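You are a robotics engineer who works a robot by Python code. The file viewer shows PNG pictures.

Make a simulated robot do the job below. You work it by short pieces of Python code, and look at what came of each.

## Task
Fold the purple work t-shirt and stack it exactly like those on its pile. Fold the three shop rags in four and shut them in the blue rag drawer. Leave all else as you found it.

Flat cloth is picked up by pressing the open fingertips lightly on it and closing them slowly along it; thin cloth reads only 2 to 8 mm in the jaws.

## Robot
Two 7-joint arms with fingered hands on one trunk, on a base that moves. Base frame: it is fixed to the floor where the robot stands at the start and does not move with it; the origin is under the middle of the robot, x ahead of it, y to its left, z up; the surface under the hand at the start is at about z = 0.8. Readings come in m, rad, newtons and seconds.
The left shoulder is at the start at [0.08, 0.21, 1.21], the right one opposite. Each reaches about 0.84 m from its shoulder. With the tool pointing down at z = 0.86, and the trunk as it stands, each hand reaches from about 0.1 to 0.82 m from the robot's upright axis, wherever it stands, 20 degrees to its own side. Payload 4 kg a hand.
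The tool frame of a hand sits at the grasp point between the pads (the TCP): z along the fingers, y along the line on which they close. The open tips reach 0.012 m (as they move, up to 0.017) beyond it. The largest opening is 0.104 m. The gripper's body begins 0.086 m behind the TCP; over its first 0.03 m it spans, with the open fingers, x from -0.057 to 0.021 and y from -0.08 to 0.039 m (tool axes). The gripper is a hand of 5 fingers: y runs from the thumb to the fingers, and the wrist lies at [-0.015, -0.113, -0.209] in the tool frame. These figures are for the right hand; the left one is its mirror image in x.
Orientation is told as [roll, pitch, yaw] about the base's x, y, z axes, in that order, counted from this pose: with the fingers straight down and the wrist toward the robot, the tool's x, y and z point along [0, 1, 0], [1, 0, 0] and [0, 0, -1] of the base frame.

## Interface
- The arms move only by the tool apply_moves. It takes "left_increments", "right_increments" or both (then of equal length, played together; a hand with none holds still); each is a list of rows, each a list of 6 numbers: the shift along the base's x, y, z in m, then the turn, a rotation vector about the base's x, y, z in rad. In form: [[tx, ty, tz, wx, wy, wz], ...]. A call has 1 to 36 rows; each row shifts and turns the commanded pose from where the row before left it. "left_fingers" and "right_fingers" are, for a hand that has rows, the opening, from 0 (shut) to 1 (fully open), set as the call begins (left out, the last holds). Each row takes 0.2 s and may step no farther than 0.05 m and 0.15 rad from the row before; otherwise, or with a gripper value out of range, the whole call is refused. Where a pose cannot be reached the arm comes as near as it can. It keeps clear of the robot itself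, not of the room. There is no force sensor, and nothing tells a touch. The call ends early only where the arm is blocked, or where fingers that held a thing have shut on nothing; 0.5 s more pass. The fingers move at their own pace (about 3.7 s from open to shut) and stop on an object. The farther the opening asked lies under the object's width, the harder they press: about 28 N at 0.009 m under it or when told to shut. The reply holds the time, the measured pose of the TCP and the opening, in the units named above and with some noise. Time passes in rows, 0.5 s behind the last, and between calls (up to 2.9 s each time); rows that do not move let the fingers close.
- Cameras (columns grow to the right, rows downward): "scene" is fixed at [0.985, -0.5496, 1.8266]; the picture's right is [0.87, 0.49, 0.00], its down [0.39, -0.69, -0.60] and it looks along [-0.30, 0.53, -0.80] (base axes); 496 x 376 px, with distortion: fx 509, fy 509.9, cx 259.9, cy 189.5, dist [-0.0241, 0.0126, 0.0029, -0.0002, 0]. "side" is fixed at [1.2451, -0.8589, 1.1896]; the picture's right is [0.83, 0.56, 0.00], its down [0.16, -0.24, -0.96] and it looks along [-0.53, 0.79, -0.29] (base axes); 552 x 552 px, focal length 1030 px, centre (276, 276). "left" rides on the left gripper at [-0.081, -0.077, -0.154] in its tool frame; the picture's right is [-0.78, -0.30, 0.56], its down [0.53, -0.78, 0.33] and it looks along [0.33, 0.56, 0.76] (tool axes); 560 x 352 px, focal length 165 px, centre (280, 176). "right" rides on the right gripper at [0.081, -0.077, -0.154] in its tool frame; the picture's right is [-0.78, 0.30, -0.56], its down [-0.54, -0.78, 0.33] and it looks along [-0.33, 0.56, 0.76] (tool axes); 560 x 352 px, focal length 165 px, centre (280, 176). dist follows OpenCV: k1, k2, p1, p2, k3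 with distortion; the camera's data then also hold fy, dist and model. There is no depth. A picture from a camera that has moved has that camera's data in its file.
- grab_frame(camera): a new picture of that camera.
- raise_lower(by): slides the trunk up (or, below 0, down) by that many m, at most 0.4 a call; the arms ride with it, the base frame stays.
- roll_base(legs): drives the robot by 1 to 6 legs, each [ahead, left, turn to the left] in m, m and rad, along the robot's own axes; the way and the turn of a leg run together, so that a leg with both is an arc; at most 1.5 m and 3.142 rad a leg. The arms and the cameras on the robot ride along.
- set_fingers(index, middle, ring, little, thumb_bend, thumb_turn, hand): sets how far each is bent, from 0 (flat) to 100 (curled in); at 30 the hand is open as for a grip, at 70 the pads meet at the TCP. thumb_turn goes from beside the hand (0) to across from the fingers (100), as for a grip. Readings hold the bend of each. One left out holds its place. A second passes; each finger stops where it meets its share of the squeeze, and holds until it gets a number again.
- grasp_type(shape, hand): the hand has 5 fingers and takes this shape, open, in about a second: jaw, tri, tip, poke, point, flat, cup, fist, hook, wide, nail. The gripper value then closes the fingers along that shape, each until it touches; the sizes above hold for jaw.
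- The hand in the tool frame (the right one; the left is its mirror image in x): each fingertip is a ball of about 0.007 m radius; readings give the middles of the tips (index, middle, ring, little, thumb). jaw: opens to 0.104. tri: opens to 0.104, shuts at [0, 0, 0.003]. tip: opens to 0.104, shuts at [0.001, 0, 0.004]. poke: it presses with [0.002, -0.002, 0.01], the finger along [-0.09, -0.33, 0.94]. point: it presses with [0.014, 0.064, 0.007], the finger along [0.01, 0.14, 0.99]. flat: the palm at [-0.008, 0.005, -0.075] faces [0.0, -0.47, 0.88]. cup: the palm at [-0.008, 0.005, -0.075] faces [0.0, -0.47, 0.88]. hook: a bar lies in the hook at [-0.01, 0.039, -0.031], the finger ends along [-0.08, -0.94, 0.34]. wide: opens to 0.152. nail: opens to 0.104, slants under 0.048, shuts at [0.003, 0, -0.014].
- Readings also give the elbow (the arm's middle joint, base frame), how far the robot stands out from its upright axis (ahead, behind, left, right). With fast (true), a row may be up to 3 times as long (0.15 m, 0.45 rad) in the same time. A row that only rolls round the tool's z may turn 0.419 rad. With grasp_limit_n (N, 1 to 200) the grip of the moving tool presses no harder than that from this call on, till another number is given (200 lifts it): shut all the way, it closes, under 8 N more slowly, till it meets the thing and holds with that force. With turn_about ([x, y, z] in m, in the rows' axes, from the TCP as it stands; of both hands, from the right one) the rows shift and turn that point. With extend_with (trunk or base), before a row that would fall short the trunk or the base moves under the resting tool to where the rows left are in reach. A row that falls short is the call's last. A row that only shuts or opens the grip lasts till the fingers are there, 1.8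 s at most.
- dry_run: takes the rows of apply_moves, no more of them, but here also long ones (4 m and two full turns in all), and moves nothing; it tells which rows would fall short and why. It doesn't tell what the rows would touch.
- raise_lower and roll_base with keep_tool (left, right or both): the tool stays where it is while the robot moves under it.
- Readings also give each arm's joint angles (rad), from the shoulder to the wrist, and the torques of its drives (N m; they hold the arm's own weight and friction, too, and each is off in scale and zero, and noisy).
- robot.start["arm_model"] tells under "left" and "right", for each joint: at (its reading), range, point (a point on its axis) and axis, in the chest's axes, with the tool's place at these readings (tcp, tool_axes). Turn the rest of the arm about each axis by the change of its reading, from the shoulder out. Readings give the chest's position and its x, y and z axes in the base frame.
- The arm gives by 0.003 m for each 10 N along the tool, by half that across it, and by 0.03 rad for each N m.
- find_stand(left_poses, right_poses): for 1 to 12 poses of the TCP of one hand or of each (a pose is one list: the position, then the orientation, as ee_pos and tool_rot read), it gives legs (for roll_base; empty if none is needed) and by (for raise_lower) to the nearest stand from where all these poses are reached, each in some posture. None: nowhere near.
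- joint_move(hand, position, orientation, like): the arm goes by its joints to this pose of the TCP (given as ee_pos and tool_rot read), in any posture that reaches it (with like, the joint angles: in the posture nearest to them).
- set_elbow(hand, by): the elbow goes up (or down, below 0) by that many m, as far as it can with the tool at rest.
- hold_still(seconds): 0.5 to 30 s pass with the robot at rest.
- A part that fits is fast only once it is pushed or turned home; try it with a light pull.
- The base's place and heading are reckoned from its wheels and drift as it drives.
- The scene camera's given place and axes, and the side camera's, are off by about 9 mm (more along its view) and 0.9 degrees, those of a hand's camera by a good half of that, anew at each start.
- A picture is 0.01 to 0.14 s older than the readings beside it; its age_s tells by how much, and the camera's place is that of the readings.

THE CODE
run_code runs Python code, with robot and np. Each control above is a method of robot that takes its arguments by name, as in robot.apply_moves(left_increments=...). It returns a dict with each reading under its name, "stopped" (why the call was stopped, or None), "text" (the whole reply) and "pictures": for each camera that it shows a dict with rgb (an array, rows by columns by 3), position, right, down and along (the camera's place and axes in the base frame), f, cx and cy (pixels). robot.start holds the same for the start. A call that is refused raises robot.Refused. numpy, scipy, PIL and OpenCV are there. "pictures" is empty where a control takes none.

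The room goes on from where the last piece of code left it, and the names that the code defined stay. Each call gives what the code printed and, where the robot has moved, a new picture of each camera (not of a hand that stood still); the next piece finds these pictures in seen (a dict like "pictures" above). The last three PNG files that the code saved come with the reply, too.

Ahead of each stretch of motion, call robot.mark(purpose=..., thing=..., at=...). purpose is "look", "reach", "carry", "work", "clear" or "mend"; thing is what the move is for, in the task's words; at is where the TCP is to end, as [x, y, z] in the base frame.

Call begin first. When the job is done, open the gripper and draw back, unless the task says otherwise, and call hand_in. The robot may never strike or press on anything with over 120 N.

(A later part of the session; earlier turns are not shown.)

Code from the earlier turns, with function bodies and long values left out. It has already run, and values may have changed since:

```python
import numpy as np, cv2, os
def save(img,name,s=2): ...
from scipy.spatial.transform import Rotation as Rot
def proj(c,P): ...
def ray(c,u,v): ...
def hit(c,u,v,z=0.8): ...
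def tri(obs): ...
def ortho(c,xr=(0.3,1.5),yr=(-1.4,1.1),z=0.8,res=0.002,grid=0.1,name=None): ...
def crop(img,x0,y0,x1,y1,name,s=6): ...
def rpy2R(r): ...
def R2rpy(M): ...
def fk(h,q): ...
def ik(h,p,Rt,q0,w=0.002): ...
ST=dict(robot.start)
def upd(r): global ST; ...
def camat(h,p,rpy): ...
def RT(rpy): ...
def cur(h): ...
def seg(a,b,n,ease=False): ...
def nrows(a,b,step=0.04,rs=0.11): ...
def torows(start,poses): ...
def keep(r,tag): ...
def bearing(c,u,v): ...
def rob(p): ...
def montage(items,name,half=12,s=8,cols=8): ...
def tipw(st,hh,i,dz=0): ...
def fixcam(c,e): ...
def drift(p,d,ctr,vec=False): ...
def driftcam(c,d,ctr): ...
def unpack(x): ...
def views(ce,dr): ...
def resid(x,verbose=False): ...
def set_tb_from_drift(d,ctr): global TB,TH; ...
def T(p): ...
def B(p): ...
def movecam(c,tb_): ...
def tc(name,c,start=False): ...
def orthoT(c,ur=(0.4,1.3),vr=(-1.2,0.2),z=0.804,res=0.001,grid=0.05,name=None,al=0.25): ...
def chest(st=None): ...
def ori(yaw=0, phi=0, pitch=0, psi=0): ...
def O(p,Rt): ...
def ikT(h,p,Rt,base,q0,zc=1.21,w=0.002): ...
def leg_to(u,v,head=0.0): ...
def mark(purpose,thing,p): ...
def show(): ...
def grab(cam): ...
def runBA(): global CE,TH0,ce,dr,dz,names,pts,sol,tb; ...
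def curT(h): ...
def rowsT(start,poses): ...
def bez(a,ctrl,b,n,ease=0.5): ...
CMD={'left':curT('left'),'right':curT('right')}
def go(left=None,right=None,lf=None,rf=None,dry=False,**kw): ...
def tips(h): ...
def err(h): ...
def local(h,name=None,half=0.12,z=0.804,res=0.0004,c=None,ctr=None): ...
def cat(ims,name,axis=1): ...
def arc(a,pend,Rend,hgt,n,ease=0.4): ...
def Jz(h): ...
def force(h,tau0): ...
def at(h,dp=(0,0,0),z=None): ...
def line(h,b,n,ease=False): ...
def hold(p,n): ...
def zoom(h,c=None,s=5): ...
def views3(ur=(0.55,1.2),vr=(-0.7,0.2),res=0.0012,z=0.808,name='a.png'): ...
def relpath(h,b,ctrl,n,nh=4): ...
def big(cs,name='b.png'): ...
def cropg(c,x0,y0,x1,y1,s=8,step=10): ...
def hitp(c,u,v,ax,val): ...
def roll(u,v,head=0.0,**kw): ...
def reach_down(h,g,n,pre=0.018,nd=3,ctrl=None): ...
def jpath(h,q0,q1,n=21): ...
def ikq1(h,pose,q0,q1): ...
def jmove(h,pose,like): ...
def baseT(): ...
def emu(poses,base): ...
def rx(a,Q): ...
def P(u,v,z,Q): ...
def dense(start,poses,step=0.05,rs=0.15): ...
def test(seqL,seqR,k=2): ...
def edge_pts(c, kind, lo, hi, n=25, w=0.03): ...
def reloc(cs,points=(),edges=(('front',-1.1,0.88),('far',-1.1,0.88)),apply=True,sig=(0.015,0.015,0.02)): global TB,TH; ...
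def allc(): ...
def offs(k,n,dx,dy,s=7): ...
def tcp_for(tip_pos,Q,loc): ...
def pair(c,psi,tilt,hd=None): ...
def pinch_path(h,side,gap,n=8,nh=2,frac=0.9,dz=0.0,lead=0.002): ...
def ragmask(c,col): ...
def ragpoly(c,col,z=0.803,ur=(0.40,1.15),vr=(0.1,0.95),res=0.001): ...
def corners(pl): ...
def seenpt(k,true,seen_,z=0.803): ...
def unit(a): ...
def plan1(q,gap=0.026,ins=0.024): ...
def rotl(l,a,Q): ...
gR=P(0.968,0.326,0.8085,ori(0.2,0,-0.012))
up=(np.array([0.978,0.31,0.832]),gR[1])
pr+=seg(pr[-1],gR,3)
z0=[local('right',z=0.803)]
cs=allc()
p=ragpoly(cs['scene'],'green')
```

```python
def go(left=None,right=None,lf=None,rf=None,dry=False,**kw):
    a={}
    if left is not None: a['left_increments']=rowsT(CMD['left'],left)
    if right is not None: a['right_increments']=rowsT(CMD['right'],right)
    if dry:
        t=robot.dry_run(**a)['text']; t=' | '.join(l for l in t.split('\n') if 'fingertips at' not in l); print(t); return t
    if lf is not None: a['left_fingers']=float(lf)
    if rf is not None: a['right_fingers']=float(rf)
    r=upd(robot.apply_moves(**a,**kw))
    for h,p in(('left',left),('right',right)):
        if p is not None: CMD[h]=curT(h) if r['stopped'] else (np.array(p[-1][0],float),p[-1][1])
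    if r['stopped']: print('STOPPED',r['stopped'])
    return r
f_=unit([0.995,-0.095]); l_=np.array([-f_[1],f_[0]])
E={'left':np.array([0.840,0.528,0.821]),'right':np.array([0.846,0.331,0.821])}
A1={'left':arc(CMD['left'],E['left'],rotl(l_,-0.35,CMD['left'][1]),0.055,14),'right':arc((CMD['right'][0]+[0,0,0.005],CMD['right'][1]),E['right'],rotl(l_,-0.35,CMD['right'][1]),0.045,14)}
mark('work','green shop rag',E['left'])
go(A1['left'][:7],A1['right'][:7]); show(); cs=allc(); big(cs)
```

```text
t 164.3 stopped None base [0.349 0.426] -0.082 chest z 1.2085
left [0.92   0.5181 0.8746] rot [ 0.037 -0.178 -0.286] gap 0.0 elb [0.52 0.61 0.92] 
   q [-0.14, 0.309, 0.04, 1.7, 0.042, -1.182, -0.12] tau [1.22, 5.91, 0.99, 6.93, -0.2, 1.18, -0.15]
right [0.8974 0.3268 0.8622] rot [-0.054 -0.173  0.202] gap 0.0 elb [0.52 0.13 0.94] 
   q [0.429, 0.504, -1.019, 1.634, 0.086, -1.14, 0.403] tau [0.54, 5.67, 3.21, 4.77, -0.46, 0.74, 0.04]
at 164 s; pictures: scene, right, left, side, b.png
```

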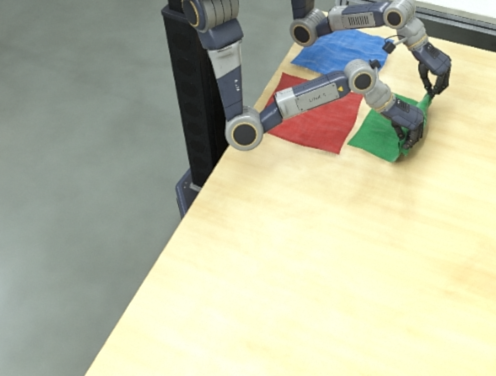

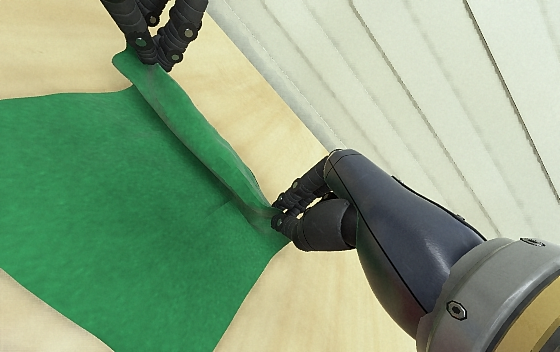

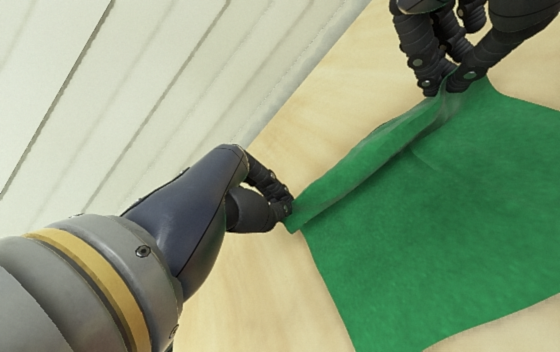

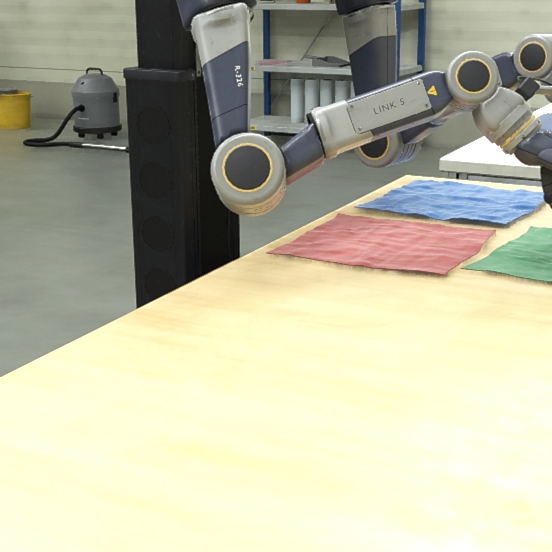

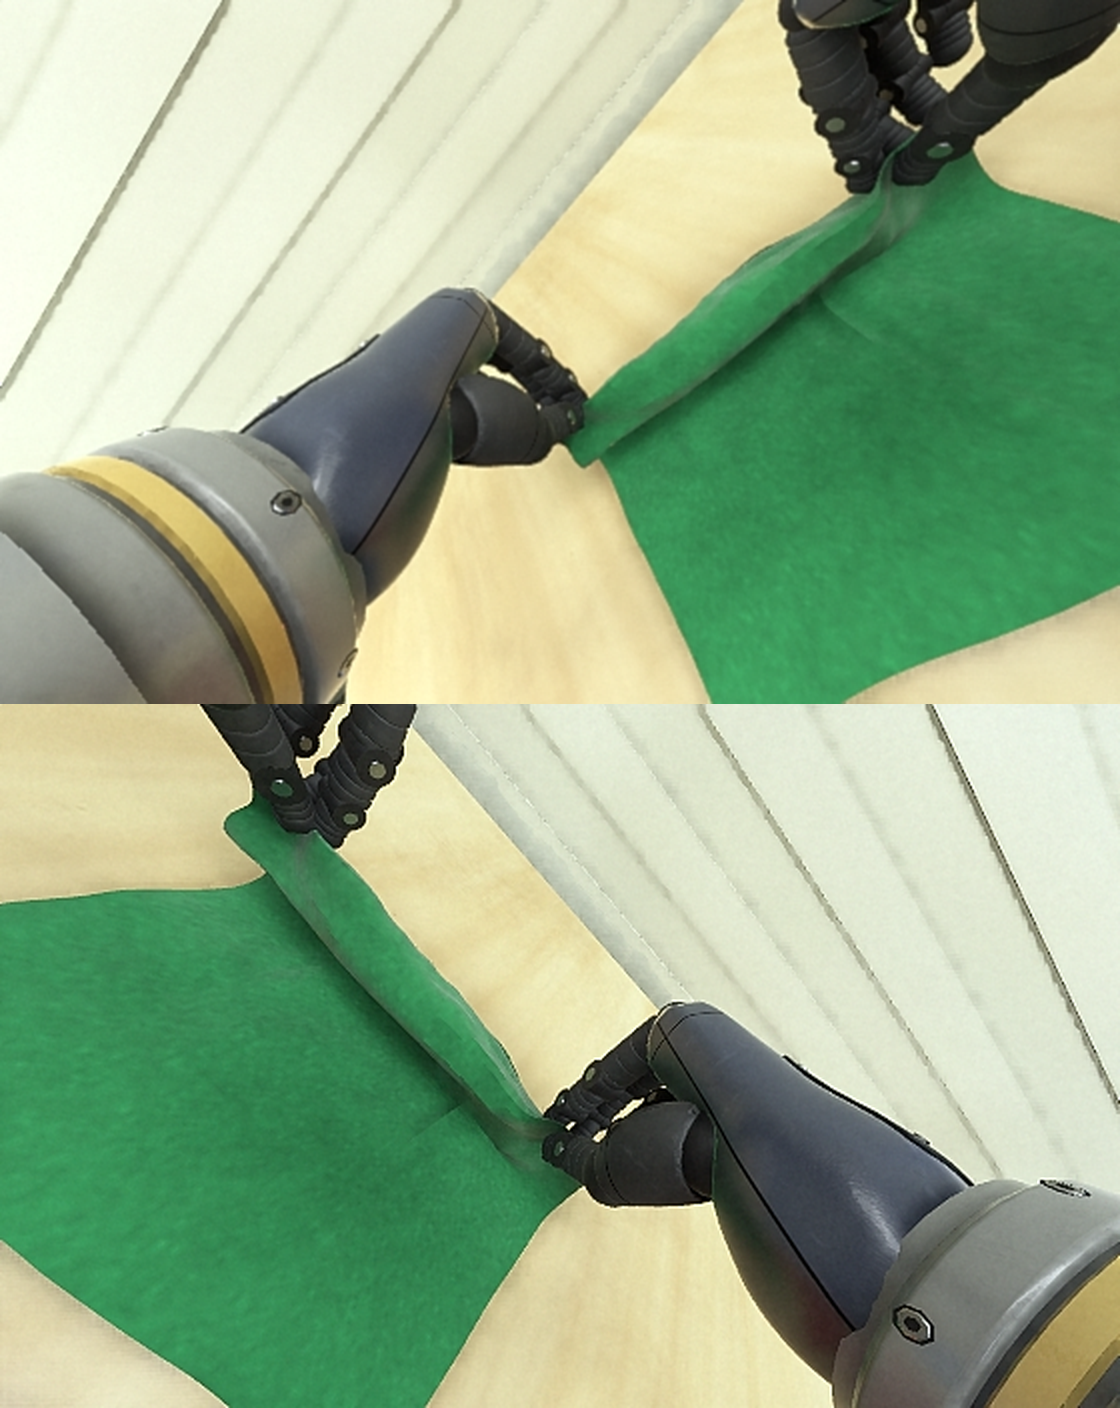

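```python
import inspect
show()
for h in ('left','right'):
    print(h, [np.round(p[0],3).tolist() for p in A1[h]])
    print(tips(h))
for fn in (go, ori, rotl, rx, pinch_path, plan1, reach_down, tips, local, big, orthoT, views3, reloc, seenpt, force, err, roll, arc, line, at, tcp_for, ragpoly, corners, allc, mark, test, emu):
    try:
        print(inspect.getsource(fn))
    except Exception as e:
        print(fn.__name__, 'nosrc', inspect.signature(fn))
cs=allc()
big(cs,'c2_000.png')
```

```text
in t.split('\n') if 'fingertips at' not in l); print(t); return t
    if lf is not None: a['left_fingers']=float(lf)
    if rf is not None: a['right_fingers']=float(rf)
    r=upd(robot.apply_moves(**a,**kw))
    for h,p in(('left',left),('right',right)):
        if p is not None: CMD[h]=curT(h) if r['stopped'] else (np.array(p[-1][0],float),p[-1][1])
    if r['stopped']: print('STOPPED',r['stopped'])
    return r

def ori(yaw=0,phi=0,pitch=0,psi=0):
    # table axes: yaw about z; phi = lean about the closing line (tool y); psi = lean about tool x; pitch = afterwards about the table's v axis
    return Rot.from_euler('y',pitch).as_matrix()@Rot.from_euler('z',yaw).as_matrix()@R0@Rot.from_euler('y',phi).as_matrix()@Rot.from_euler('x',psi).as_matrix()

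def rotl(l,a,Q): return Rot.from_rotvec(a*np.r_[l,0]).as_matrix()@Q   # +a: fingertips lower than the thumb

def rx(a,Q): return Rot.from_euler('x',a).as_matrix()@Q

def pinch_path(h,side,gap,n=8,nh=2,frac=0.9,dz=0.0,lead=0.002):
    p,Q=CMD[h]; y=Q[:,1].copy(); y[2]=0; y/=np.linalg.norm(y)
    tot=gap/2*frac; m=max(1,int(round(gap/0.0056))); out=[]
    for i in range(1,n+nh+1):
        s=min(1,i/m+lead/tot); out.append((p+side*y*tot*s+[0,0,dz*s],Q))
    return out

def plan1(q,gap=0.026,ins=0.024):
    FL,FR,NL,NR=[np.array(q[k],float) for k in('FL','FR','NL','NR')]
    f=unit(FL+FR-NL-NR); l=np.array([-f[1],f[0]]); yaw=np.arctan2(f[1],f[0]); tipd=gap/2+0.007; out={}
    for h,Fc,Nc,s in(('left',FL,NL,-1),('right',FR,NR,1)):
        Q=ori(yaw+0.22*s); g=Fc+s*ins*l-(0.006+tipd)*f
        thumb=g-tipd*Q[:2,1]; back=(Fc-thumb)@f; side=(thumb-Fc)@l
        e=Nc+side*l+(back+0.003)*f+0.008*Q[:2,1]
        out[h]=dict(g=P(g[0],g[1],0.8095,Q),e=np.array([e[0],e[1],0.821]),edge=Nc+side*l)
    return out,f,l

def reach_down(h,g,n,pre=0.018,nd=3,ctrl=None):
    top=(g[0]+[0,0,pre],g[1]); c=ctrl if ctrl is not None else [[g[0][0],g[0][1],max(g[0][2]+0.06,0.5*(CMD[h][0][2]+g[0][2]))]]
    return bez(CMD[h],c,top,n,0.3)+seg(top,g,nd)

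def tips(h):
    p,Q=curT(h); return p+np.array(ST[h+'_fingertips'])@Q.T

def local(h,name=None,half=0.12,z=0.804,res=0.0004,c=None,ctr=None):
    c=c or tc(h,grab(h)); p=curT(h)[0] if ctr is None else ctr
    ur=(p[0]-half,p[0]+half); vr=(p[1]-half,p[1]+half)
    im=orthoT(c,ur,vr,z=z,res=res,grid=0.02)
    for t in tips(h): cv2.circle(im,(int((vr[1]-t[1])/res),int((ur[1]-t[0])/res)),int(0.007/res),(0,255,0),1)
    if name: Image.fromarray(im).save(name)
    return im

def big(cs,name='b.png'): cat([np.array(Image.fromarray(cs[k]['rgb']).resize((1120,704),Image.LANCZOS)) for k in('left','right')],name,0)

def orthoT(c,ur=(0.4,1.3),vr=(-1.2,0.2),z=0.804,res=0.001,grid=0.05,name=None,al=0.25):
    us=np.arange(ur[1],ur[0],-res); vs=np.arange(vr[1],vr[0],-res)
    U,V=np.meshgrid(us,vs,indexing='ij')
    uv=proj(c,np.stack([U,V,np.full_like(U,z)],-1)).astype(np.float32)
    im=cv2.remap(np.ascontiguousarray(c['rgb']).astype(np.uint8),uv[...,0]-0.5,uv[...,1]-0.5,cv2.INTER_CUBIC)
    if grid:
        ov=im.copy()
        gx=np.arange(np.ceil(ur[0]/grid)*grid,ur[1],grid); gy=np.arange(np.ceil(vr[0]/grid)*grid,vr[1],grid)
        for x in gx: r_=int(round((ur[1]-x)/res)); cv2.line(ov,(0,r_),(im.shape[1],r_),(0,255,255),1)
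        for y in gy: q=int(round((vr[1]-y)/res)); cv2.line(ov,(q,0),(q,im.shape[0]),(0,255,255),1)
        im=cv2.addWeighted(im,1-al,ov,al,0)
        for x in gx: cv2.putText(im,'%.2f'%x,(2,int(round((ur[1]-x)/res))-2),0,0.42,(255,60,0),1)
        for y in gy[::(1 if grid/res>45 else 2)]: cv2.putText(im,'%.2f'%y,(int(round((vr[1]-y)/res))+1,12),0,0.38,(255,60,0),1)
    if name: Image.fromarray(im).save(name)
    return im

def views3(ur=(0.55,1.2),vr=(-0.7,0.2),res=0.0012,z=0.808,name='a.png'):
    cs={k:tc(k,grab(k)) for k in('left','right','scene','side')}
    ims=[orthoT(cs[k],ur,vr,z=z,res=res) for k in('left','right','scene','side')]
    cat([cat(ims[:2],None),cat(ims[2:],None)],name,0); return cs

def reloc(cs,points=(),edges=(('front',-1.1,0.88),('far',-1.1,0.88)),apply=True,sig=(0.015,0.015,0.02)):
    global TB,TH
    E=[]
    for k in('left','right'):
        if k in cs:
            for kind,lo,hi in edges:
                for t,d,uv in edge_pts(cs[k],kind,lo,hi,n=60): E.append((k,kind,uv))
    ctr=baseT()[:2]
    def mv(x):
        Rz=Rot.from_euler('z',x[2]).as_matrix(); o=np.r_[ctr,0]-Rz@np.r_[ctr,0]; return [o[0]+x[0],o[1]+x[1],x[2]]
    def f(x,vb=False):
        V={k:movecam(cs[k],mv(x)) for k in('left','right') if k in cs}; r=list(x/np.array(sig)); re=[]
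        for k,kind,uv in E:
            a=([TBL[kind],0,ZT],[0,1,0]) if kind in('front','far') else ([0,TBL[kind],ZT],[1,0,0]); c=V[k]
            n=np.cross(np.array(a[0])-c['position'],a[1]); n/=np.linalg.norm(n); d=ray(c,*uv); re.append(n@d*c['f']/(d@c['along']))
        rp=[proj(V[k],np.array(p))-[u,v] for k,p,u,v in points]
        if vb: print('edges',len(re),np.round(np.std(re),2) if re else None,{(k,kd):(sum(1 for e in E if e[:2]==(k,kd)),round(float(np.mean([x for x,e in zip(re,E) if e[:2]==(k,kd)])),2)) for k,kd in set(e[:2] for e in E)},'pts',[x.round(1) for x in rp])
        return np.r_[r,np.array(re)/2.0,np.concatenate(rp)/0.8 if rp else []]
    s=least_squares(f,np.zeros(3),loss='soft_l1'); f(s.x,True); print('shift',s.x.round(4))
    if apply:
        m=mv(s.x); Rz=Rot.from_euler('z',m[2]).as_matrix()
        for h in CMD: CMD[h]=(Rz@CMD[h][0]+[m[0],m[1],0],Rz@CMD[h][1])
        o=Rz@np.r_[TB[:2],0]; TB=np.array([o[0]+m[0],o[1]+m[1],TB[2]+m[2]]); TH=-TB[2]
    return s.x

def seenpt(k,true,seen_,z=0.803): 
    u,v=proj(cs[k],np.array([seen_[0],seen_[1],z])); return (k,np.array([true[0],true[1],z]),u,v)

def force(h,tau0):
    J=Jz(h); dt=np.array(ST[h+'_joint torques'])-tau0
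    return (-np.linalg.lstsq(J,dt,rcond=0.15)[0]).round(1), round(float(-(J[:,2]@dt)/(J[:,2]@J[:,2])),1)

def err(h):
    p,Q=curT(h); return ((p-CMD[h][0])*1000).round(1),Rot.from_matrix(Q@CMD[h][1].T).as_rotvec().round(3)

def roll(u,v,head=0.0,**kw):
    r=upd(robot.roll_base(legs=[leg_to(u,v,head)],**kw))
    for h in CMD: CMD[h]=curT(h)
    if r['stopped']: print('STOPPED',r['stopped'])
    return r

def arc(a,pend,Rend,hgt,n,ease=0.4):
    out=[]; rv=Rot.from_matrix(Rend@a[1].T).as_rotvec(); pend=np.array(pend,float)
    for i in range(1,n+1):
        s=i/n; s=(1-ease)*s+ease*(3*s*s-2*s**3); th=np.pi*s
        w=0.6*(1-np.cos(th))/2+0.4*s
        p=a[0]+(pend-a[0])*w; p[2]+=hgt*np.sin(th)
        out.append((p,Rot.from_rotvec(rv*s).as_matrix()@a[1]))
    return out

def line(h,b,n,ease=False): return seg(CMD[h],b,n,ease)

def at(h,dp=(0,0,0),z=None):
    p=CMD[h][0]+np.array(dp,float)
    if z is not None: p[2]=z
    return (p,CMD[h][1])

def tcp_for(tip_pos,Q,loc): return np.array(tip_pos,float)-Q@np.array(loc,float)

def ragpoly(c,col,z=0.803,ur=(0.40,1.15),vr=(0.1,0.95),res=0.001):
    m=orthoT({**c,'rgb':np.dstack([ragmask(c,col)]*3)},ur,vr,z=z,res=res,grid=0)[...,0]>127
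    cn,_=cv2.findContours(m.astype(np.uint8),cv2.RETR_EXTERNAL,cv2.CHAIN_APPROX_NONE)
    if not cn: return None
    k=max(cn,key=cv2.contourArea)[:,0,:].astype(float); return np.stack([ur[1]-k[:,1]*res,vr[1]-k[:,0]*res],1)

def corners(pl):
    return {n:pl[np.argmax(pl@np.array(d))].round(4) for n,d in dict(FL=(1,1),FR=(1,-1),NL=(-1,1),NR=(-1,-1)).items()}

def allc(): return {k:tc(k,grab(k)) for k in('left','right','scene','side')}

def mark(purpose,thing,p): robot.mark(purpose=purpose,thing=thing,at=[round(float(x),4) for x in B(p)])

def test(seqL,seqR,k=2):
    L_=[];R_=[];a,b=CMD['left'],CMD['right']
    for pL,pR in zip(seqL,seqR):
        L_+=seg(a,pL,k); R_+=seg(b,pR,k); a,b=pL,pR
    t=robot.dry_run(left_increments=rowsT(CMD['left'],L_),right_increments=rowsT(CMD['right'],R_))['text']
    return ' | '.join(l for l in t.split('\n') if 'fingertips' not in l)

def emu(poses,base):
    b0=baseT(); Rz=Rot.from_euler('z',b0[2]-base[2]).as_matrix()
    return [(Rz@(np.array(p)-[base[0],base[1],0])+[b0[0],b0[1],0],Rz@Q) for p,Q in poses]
at 164 s; pictures: c2_000.png
```

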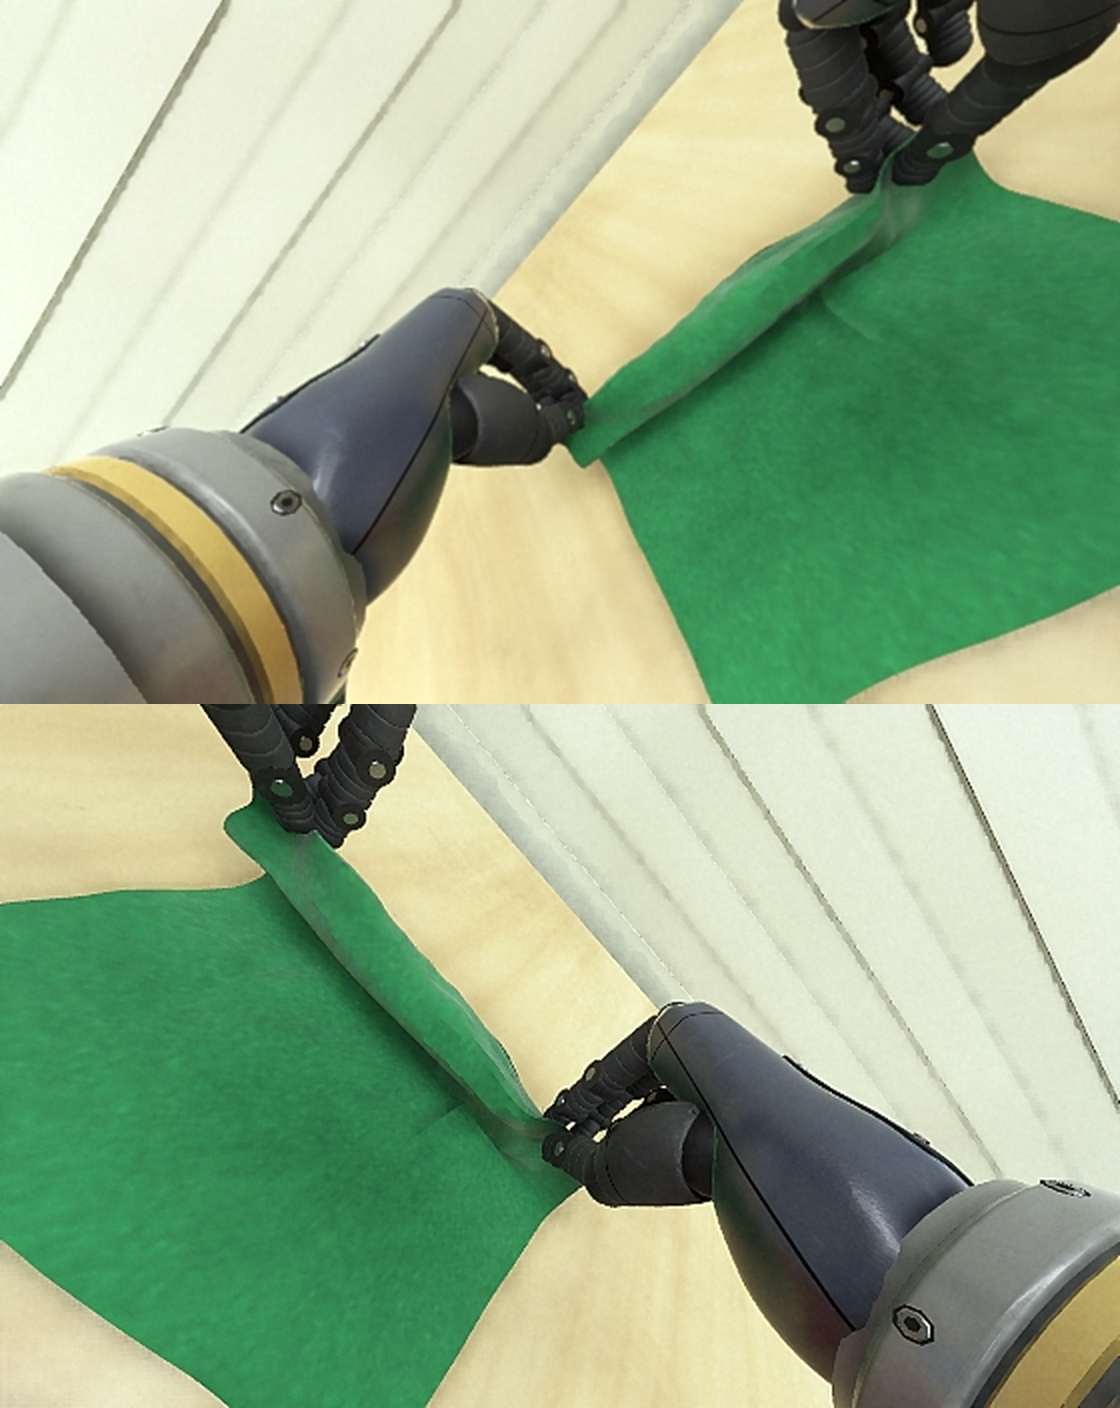

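```python
show()
for h in ('left','right'):
    print(h, [np.round(p[0],3).tolist() for p in A1[h]])
    print(tips(h).round(3))
cs=views3((0.65,1.1),(0.2,0.7),0.001,0.803,'c2_001.png')
```

```text
t 164.3 stopped None base [0.349 0.426] -0.082 chest z 1.2085
left [0.92   0.5181 0.8746] rot [ 0.037 -0.178 -0.286] gap 0.0 elb [0.52 0.61 0.92] 
   q [-0.14, 0.309, 0.04, 1.7, 0.042, -1.182, -0.12] tau [1.22, 5.91, 0.99, 6.93, -0.2, 1.18, -0.15]
right [0.8974 0.3268 0.8622] rot [-0.054 -0.173  0.202] gap 0.0 elb [0.52 0.13 0.94] 
   q [0.429, 0.504, -1.019, 1.634, 0.086, -1.14, 0.403] tau [0.54, 5.67, 3.21, 4.77, -0.46, 0.74, 0.04]
left [[0.996, 0.509, 0.827], [0.99, 0.509, 0.837], [0.981, 0.51, 0.848], [0.97, 0.512, 0.858], [0.955, 0.514, 0.867], [0.938, 0.516, 0.873], [0.92, 0.518, 0.875], [0.902, 0.52, 0.873], [0.885, 0.522, 0.868], [0.87, 0.524, 0.86], [0.858, 0.526, 0.85], [0.85, 0.527, 0.839], [0.844, 0.528, 0.829], [0.84, 0.528, 0.821]]
[[0.925 0.51  0.871]
 [0.928 0.526 0.872]
 [0.927 0.545 0.875]
 [0.932 0.56  0.89 ]
 [0.919 0.518 0.872]]
right [[0.946, 0.322, 0.821], [0.942, 0.323, 0.829], [0.937, 0.323, 0.838], [0.929, 0.324, 0.847], [0.92, 0.325, 0.854], [0.909, 0.325, 0.86], [0.897, 0.327, 0.862], [0.886, 0.328, 0.861], [0.875, 0.328, 0.858], [0.865, 0.329, 0.851], [0.858, 0.33, 0.844], [0.852, 0.33, 0.836], [0.848, 0.331, 0.828], [0.846, 0.331, 0.821]]
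[[0.902 0.333 0.858]
 [0.903 0.315 0.859]
 [0.902 0.299 0.864]
 [0.904 0.285 0.876]
 [0.889 0.326 0.858]]
at 164 s; pictures: c2_001.png
```

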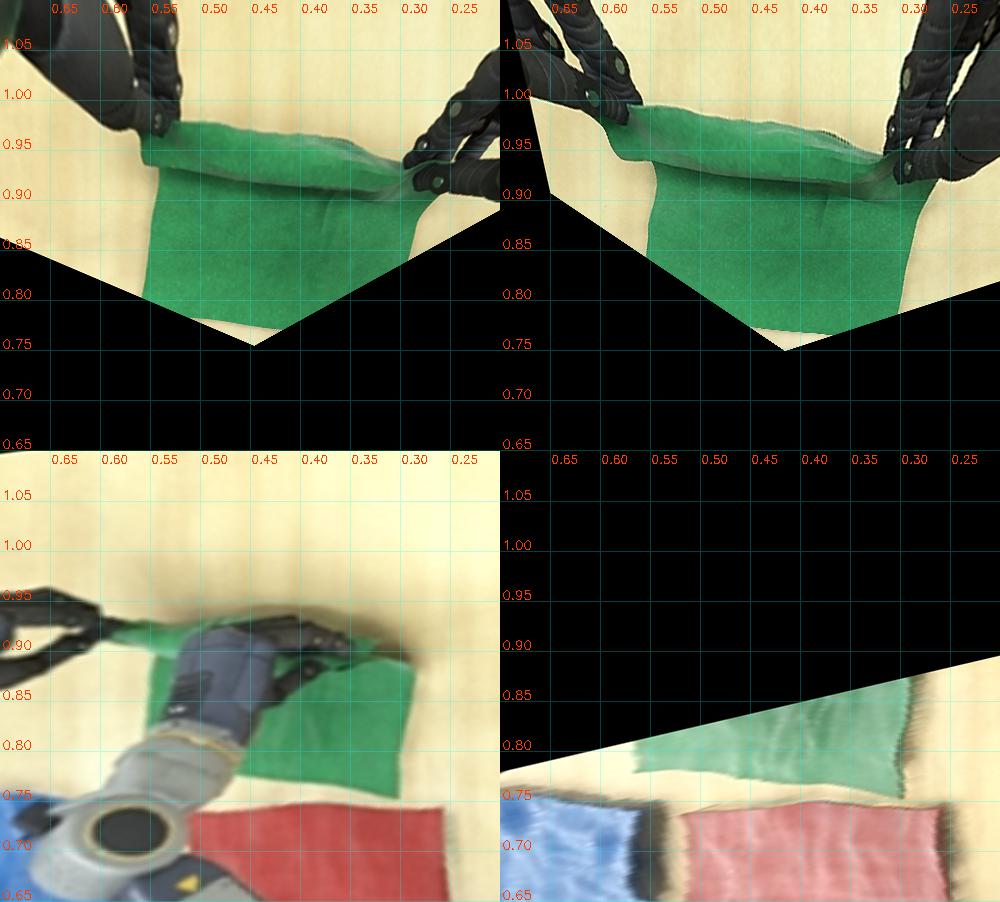

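```python
sh=np.array([-0.005,-0.005,0])
rem={h:[(p+sh*(i+1)/7,Q) for i,(p,Q) in enumerate(A1[h][7:])] for h in A1}
mark('work','green shop rag: first fold',rem['right'][-1][0])
go(rem['left'],rem['right']); show()
cs=views3((0.65,1.1),(0.2,0.7),0.001,0.806,'c2_002.png'); big(cs,'c2_003.png')
```

```text
t 166.3 stopped None base [0.349 0.426] -0.082 chest z 1.2086
left [0.8347 0.5223 0.8213] rot [ 0.07  -0.356 -0.295] gap 0.0 elb [0.38 0.65 0.92] 
   q [-0.173, -0.178, 0.003, 1.89, -0.024, -0.707, -0.049] tau [1.78, 1.4, 2.26, 7.21, -0.62, 1.39, -0.26]
right [0.8405 0.3269 0.8209] rot [-0.112 -0.346  0.222] gap 0.0 elb [0.38 0.22 0.91] 
   q [0.709, -0.056, -1.077, 1.768, -0.251, -0.759, 0.112] tau [1.3, 2.11, 1.22, 6.1, -0.46, 0.91, 0.01]
at 166 s; pictures: scene, right, left, side, c2_002.png, c2_003.png
```

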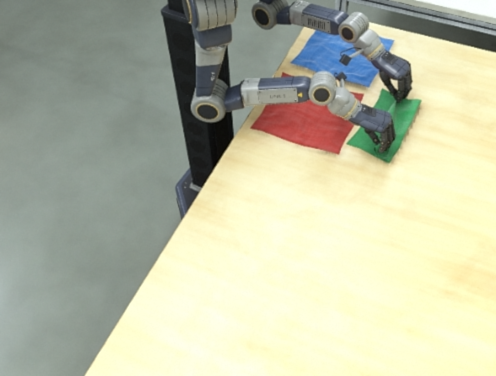

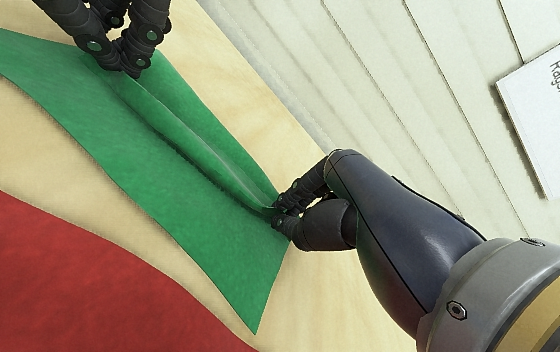

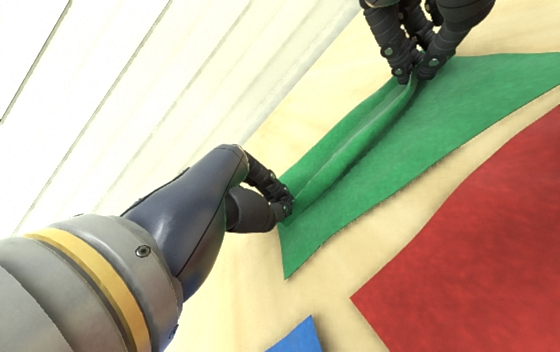

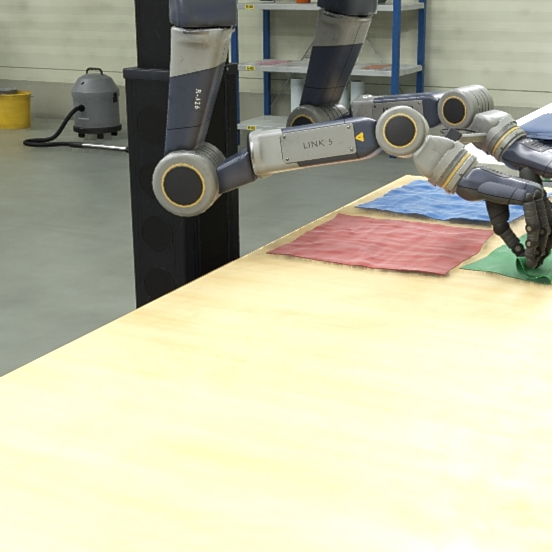

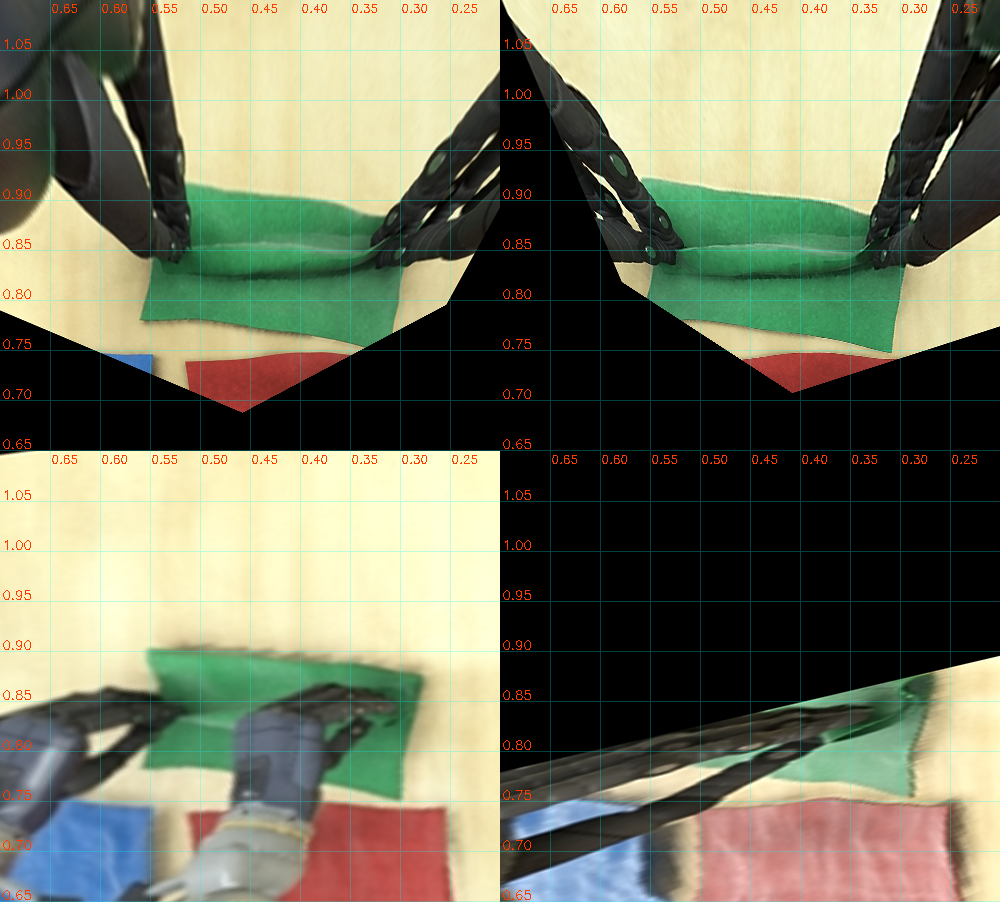

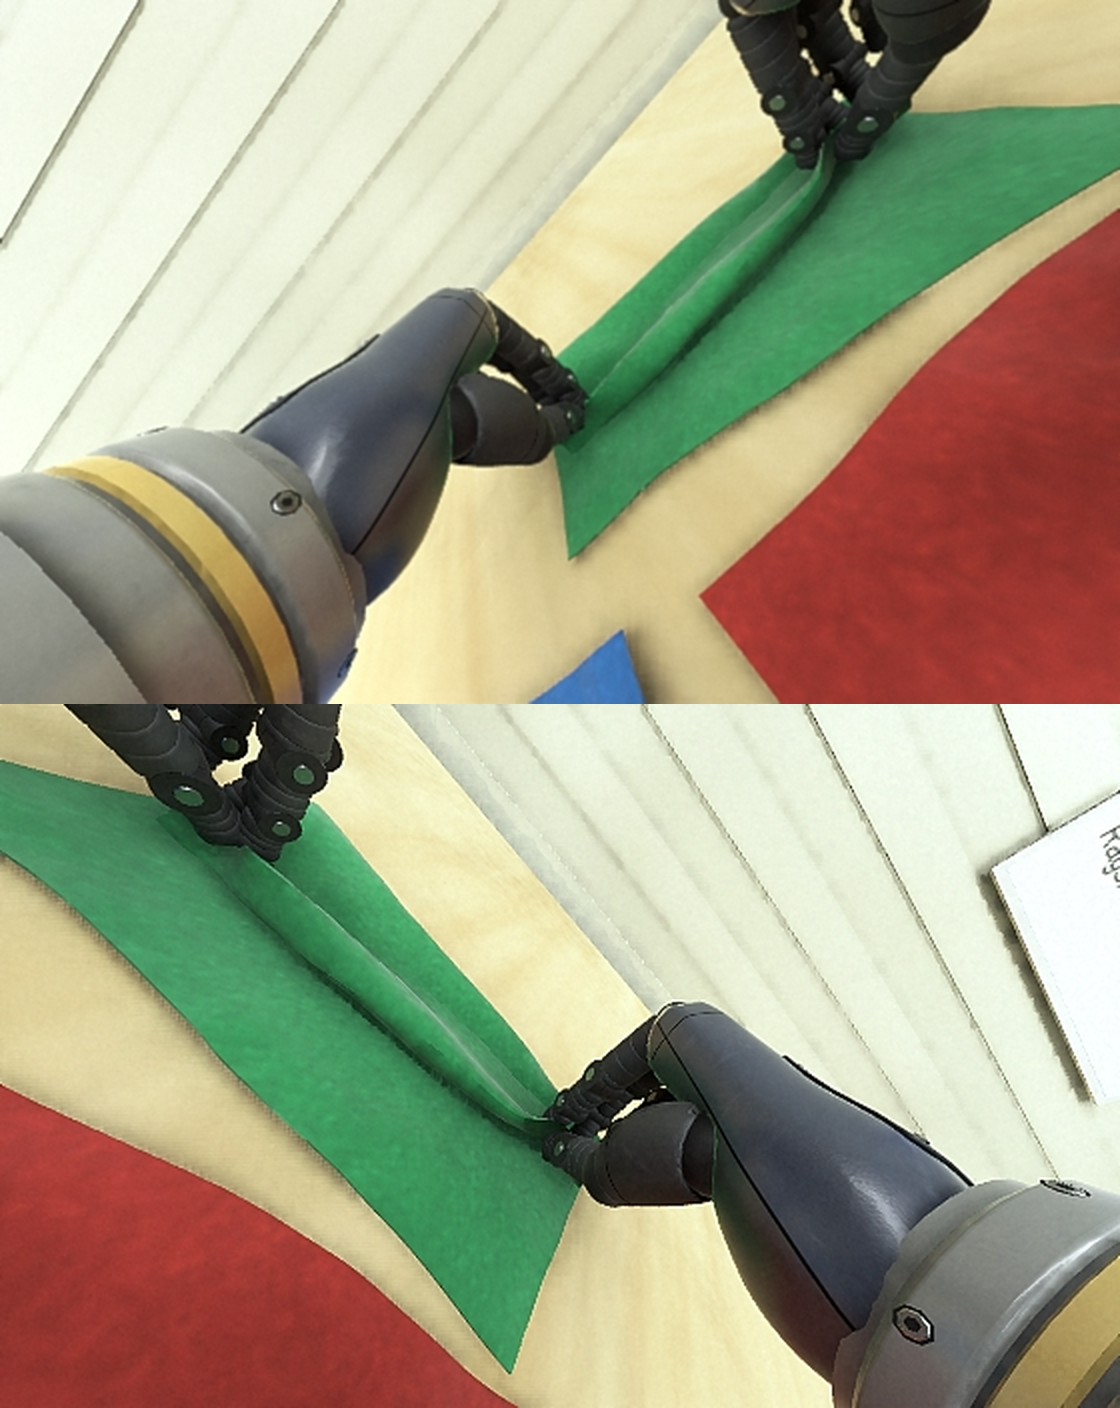

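```python
def sweep_path(h,d,dist,gap=0.036,tilt=0.25,n1=6,n2=8,ztip=0.8145,back=0.004,Q0=None,lift=0.03):
    # d: unit 2-vector of the sweep (toward the thumb side); fingertips stay while opening, then sweep
    p,Q=CMD[h]; d3=np.r_[d,0]; l=np.array([d[1],-d[0]])
    yaw=np.arctan2(Q[1,1],Q[0,1]) if Q0 is None else None
    if Q0 is None:
        xx=Q[:,0]; yaw=np.arctan2(-xx[0],xx[1]); Q0=ori(yaw)
    Qe=rotl(l,tilt,Q0); rv=Rot.from_matrix(Qe@Q.T).as_rotvec()
    t0=p+Q@np.array([0,0.009,0.004]); t1=np.r_[t0[:2]-back*np.array(d),ztip]; out=[]
    for i in range(1,n1+1):
        s=i/n1; Qi=Rot.from_rotvec(rv*s).as_matrix()@Q; g=min(gap,0.004+0.0056*i)
        out.append((t0+(t1-t0)*s-Qi@np.array([0,g/2+0.007,0.004]),Qi))
    loc=np.array([0,gap/2+0.007,0.004])
    for i in range(1,n2+1):
        out.append((t1+d3*(dist+back)*i/n2-Qe@loc,Qe))
    if lift:
        e=out[-1][0]; out+= [(e+d3*0.006+[0,0,lift*0.35],Qe),(e+d3*0.008+[0,0,lift],Qe)]
    return out
SW={'left':sweep_path('left',-f_,0.075),'right':sweep_path('right',-f_,0.10)}
for h in SW:
    print(h,[ (p+Q@np.array([0,0.025,0.004])).round(3).tolist() for p,Q in SW[h][5::2]], SW[h][-1][1].round(2).tolist())
go(SW['left'],SW['right'],dry=True);
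```

```text
left [[0.848, 0.52, 0.814], [0.829, 0.522, 0.814], [0.809, 0.524, 0.814], [0.789, 0.526, 0.814], [0.77, 0.528, 0.814], [0.762, 0.528, 0.844]] [[0.26, 0.93, -0.25], [0.96, -0.26, 0.02], [-0.04, -0.24, -0.97]]
right [[0.855, 0.327, 0.814], [0.829, 0.33, 0.814], [0.803, 0.332, 0.814], [0.777, 0.335, 0.814], [0.751, 0.337, 0.814], [0.743, 0.338, 0.844]] [[-0.17, 0.95, -0.25], [0.98, 0.18, 0.02], [0.07, -0.24, -0.97]]
every row is in reach
at 166 s; pictures: scene, side
```

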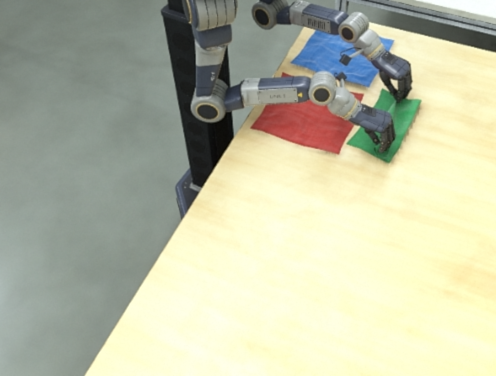

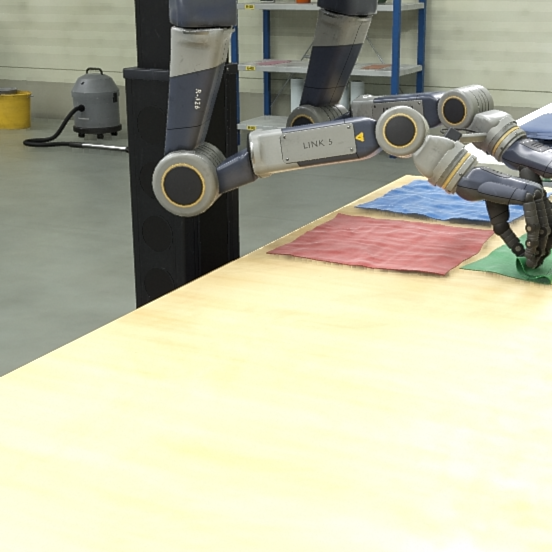

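```python
mark('work','green shop rag: stroke the edge flat',SW['right'][-1][0])
go(SW['left'][:10],SW['right'][:10],lf=0.35,rf=0.35); show()
cs=allc(); big(cs,'c2_004.png')
```

```text
t 168.9 stopped None base [0.349 0.426] -0.082 chest z 1.2083
left [0.7866 0.5303 0.8248] rot [-0.047  0.246 -0.279] gap 0.038 elb [0.48 0.62 0.91] 
   q [-0.15, 0.168, 0.033, 1.843, 0.065, -1.613, -0.047] tau [0.04, 4.26, 0.09, 6.13, 0.19, 0.61, -0.05]
right [0.7802 0.3281 0.8244] rot [0.072 0.239 0.188] gap 0.0371 elb [0.5  0.13 0.93] 
   q [0.522, 0.422, -1.072, 1.747, 0.297, -1.529, 0.405] tau [-0.07, 4.31, 2.12, 4.53, -0.11, 0.62, 0.08]
at 169 s; pictures: scene, right, left, side, c2_004.png
```

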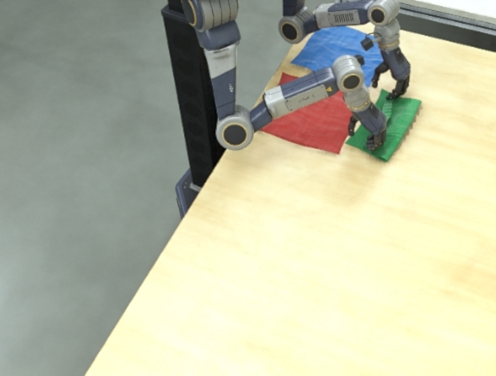

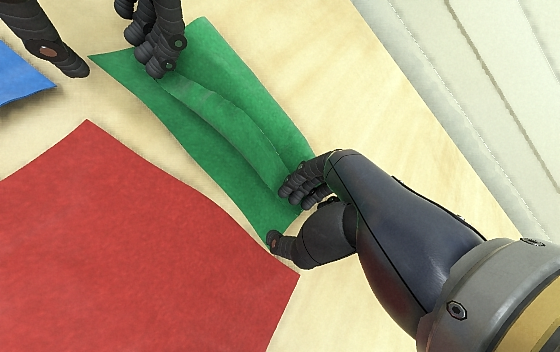

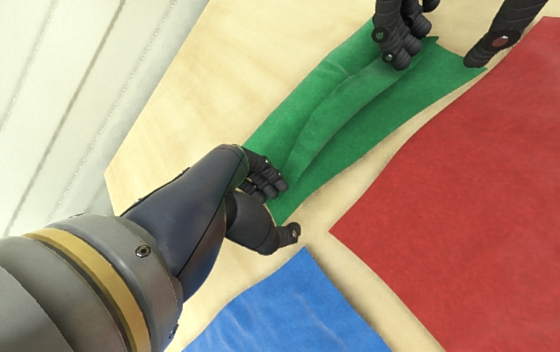

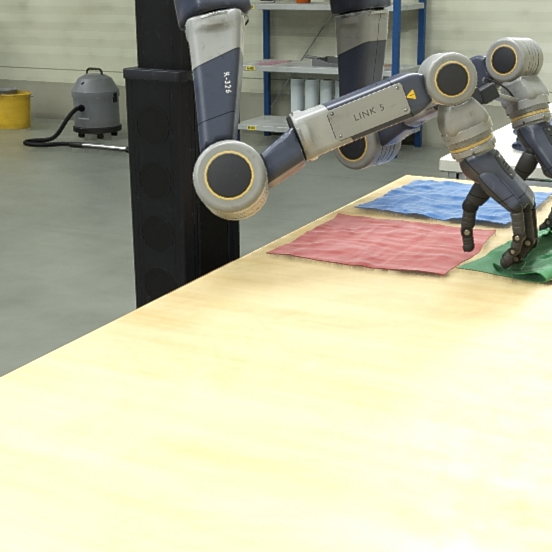

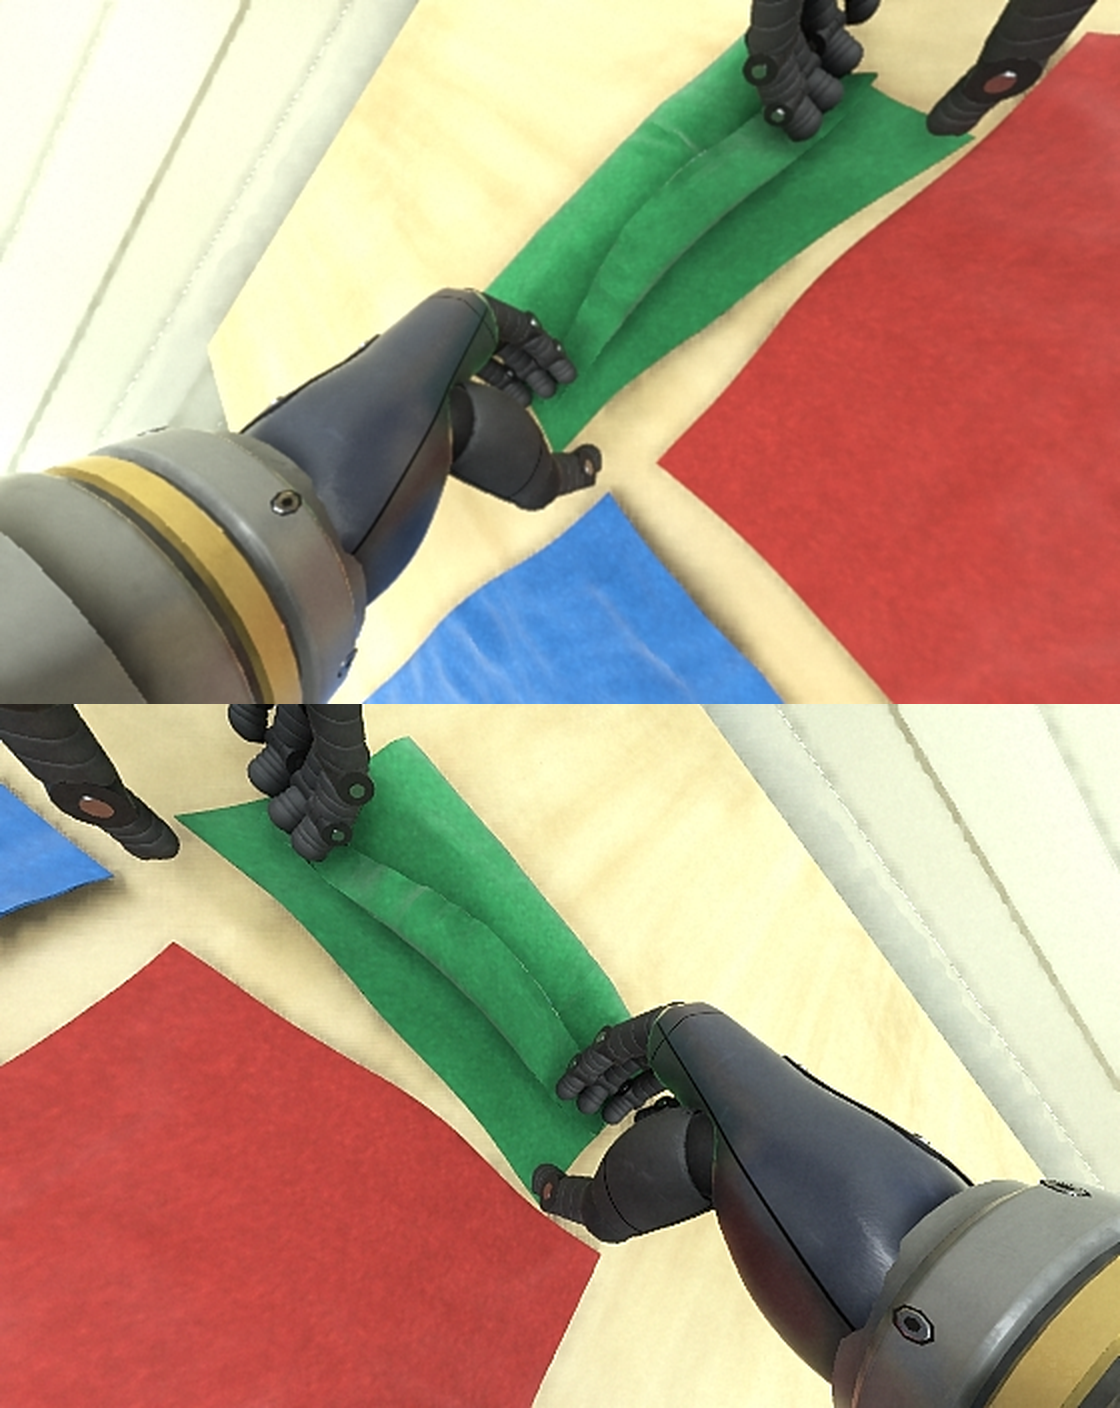

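```python
ims=[]
for k in('left','right'):
    im=orthoT(cs[k],(0.72,0.94),(0.26,0.60),z=0.808,res=0.0004,grid=0.02)
    for h in('left','right'):
        for t in tips(h): cv2.circle(im,(int((0.60-t[1])/0.0004),int((0.94-t[0])/0.0004)),int(0.007/0.0004),(255,255,0),1)
    ims.append(im)
cat(ims,'c2_005.png',0); print(tips('left').round(3),tips('right').round(3))
```

```text
[[0.808 0.518 0.815]
 [0.812 0.535 0.814]
 [0.818 0.55  0.818]
 [0.827 0.563 0.828]
 [0.761 0.538 0.828]] [[0.803 0.338 0.815]
 [0.805 0.322 0.813]
 [0.81  0.306 0.816]
 [0.817 0.291 0.826]
 [0.755 0.324 0.828]]
at 169 s; pictures: c2_005.png
```

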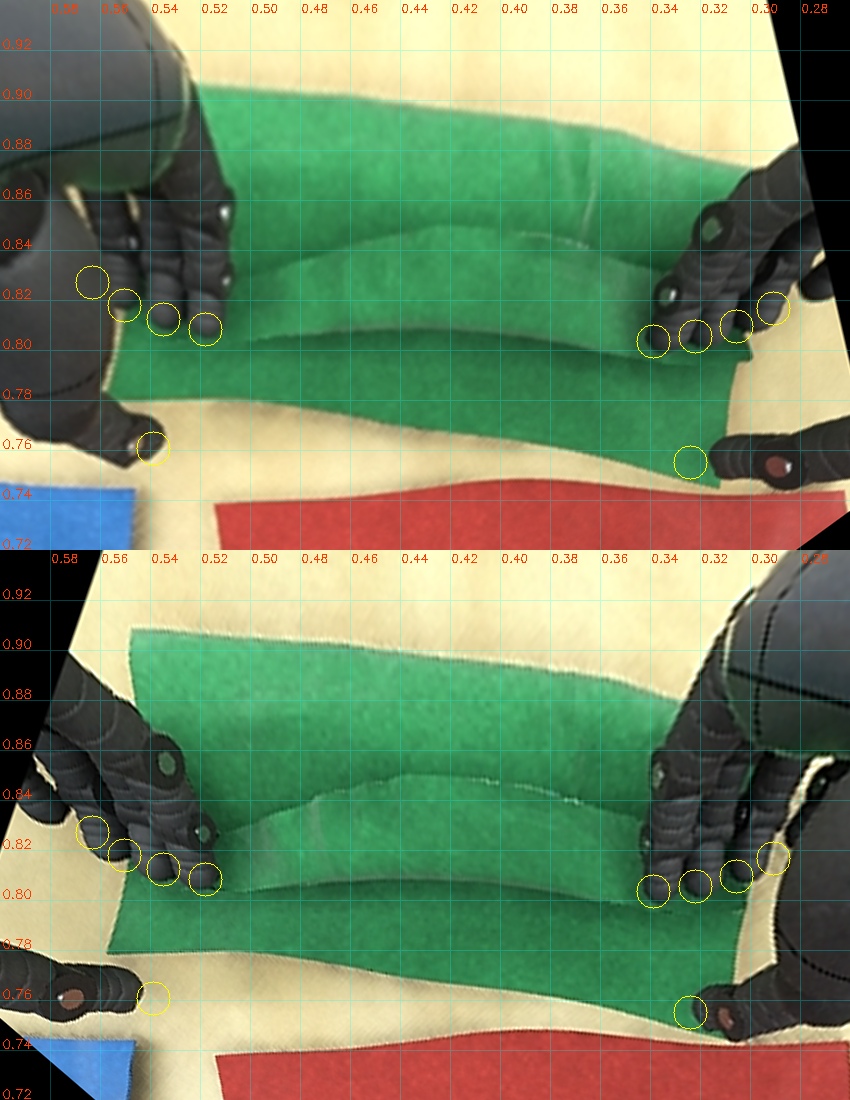

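```python
def low(seq,dz,n): return [(p+[0,0,dz*min(1,(i+1)/2) if i<n else 0],Q) for i,(p,Q) in enumerate(seq)]
go(low(SW['left'][10:],-0.003,4),low(SW['right'][10:],-0.003,4)); show()
cs=allc(); big(cs,'c2_006.png')
def two(cs,ur,vr,z=0.808,res=0.0004,name='t.png',ks=('left','right'),axis=0):
    ims=[]
    for k in ks:
        im=orthoT(cs[k],ur,vr,z=z,res=res,grid=0.02)
        for h in('left','right'):
            for t in tips(h): cv2.circle(im,(int((vr[1]-t[1])/res),int((ur[1]-t[0])/res)),int(0.007/res),(255,255,0),1)
        ims.append(im)
    cat(ims,name,axis)
two(cs,(0.72,0.94),(0.26,0.60),name='c2_007.png')
```

```text
t 170.5 stopped None base [0.349 0.426] -0.082 chest z 1.2086
left [0.7394 0.5354 0.8546] rot [-0.047  0.246 -0.279] gap 0.038 elb [0.45 0.63 0.91] 
   q [-0.159, 0.077, 0.023, 2.058, 0.061, -1.733, -0.021] tau [0.31, 3.31, 0.57, 5.85, 0.22, 0.59, -0.1]
right [0.7203 0.3336 0.8548] rot [0.07  0.237 0.188] gap 0.0371 elb [0.46 0.15 0.92] 
   q [0.618, 0.278, -1.157, 1.997, 0.187, -1.689, 0.401] tau [-0.11, 2.86, 1.67, 4.5, -0.03, 0.56, 0.1]
at 171 s; pictures: scene, right, left, side, c2_006.png, c2_007.png
```

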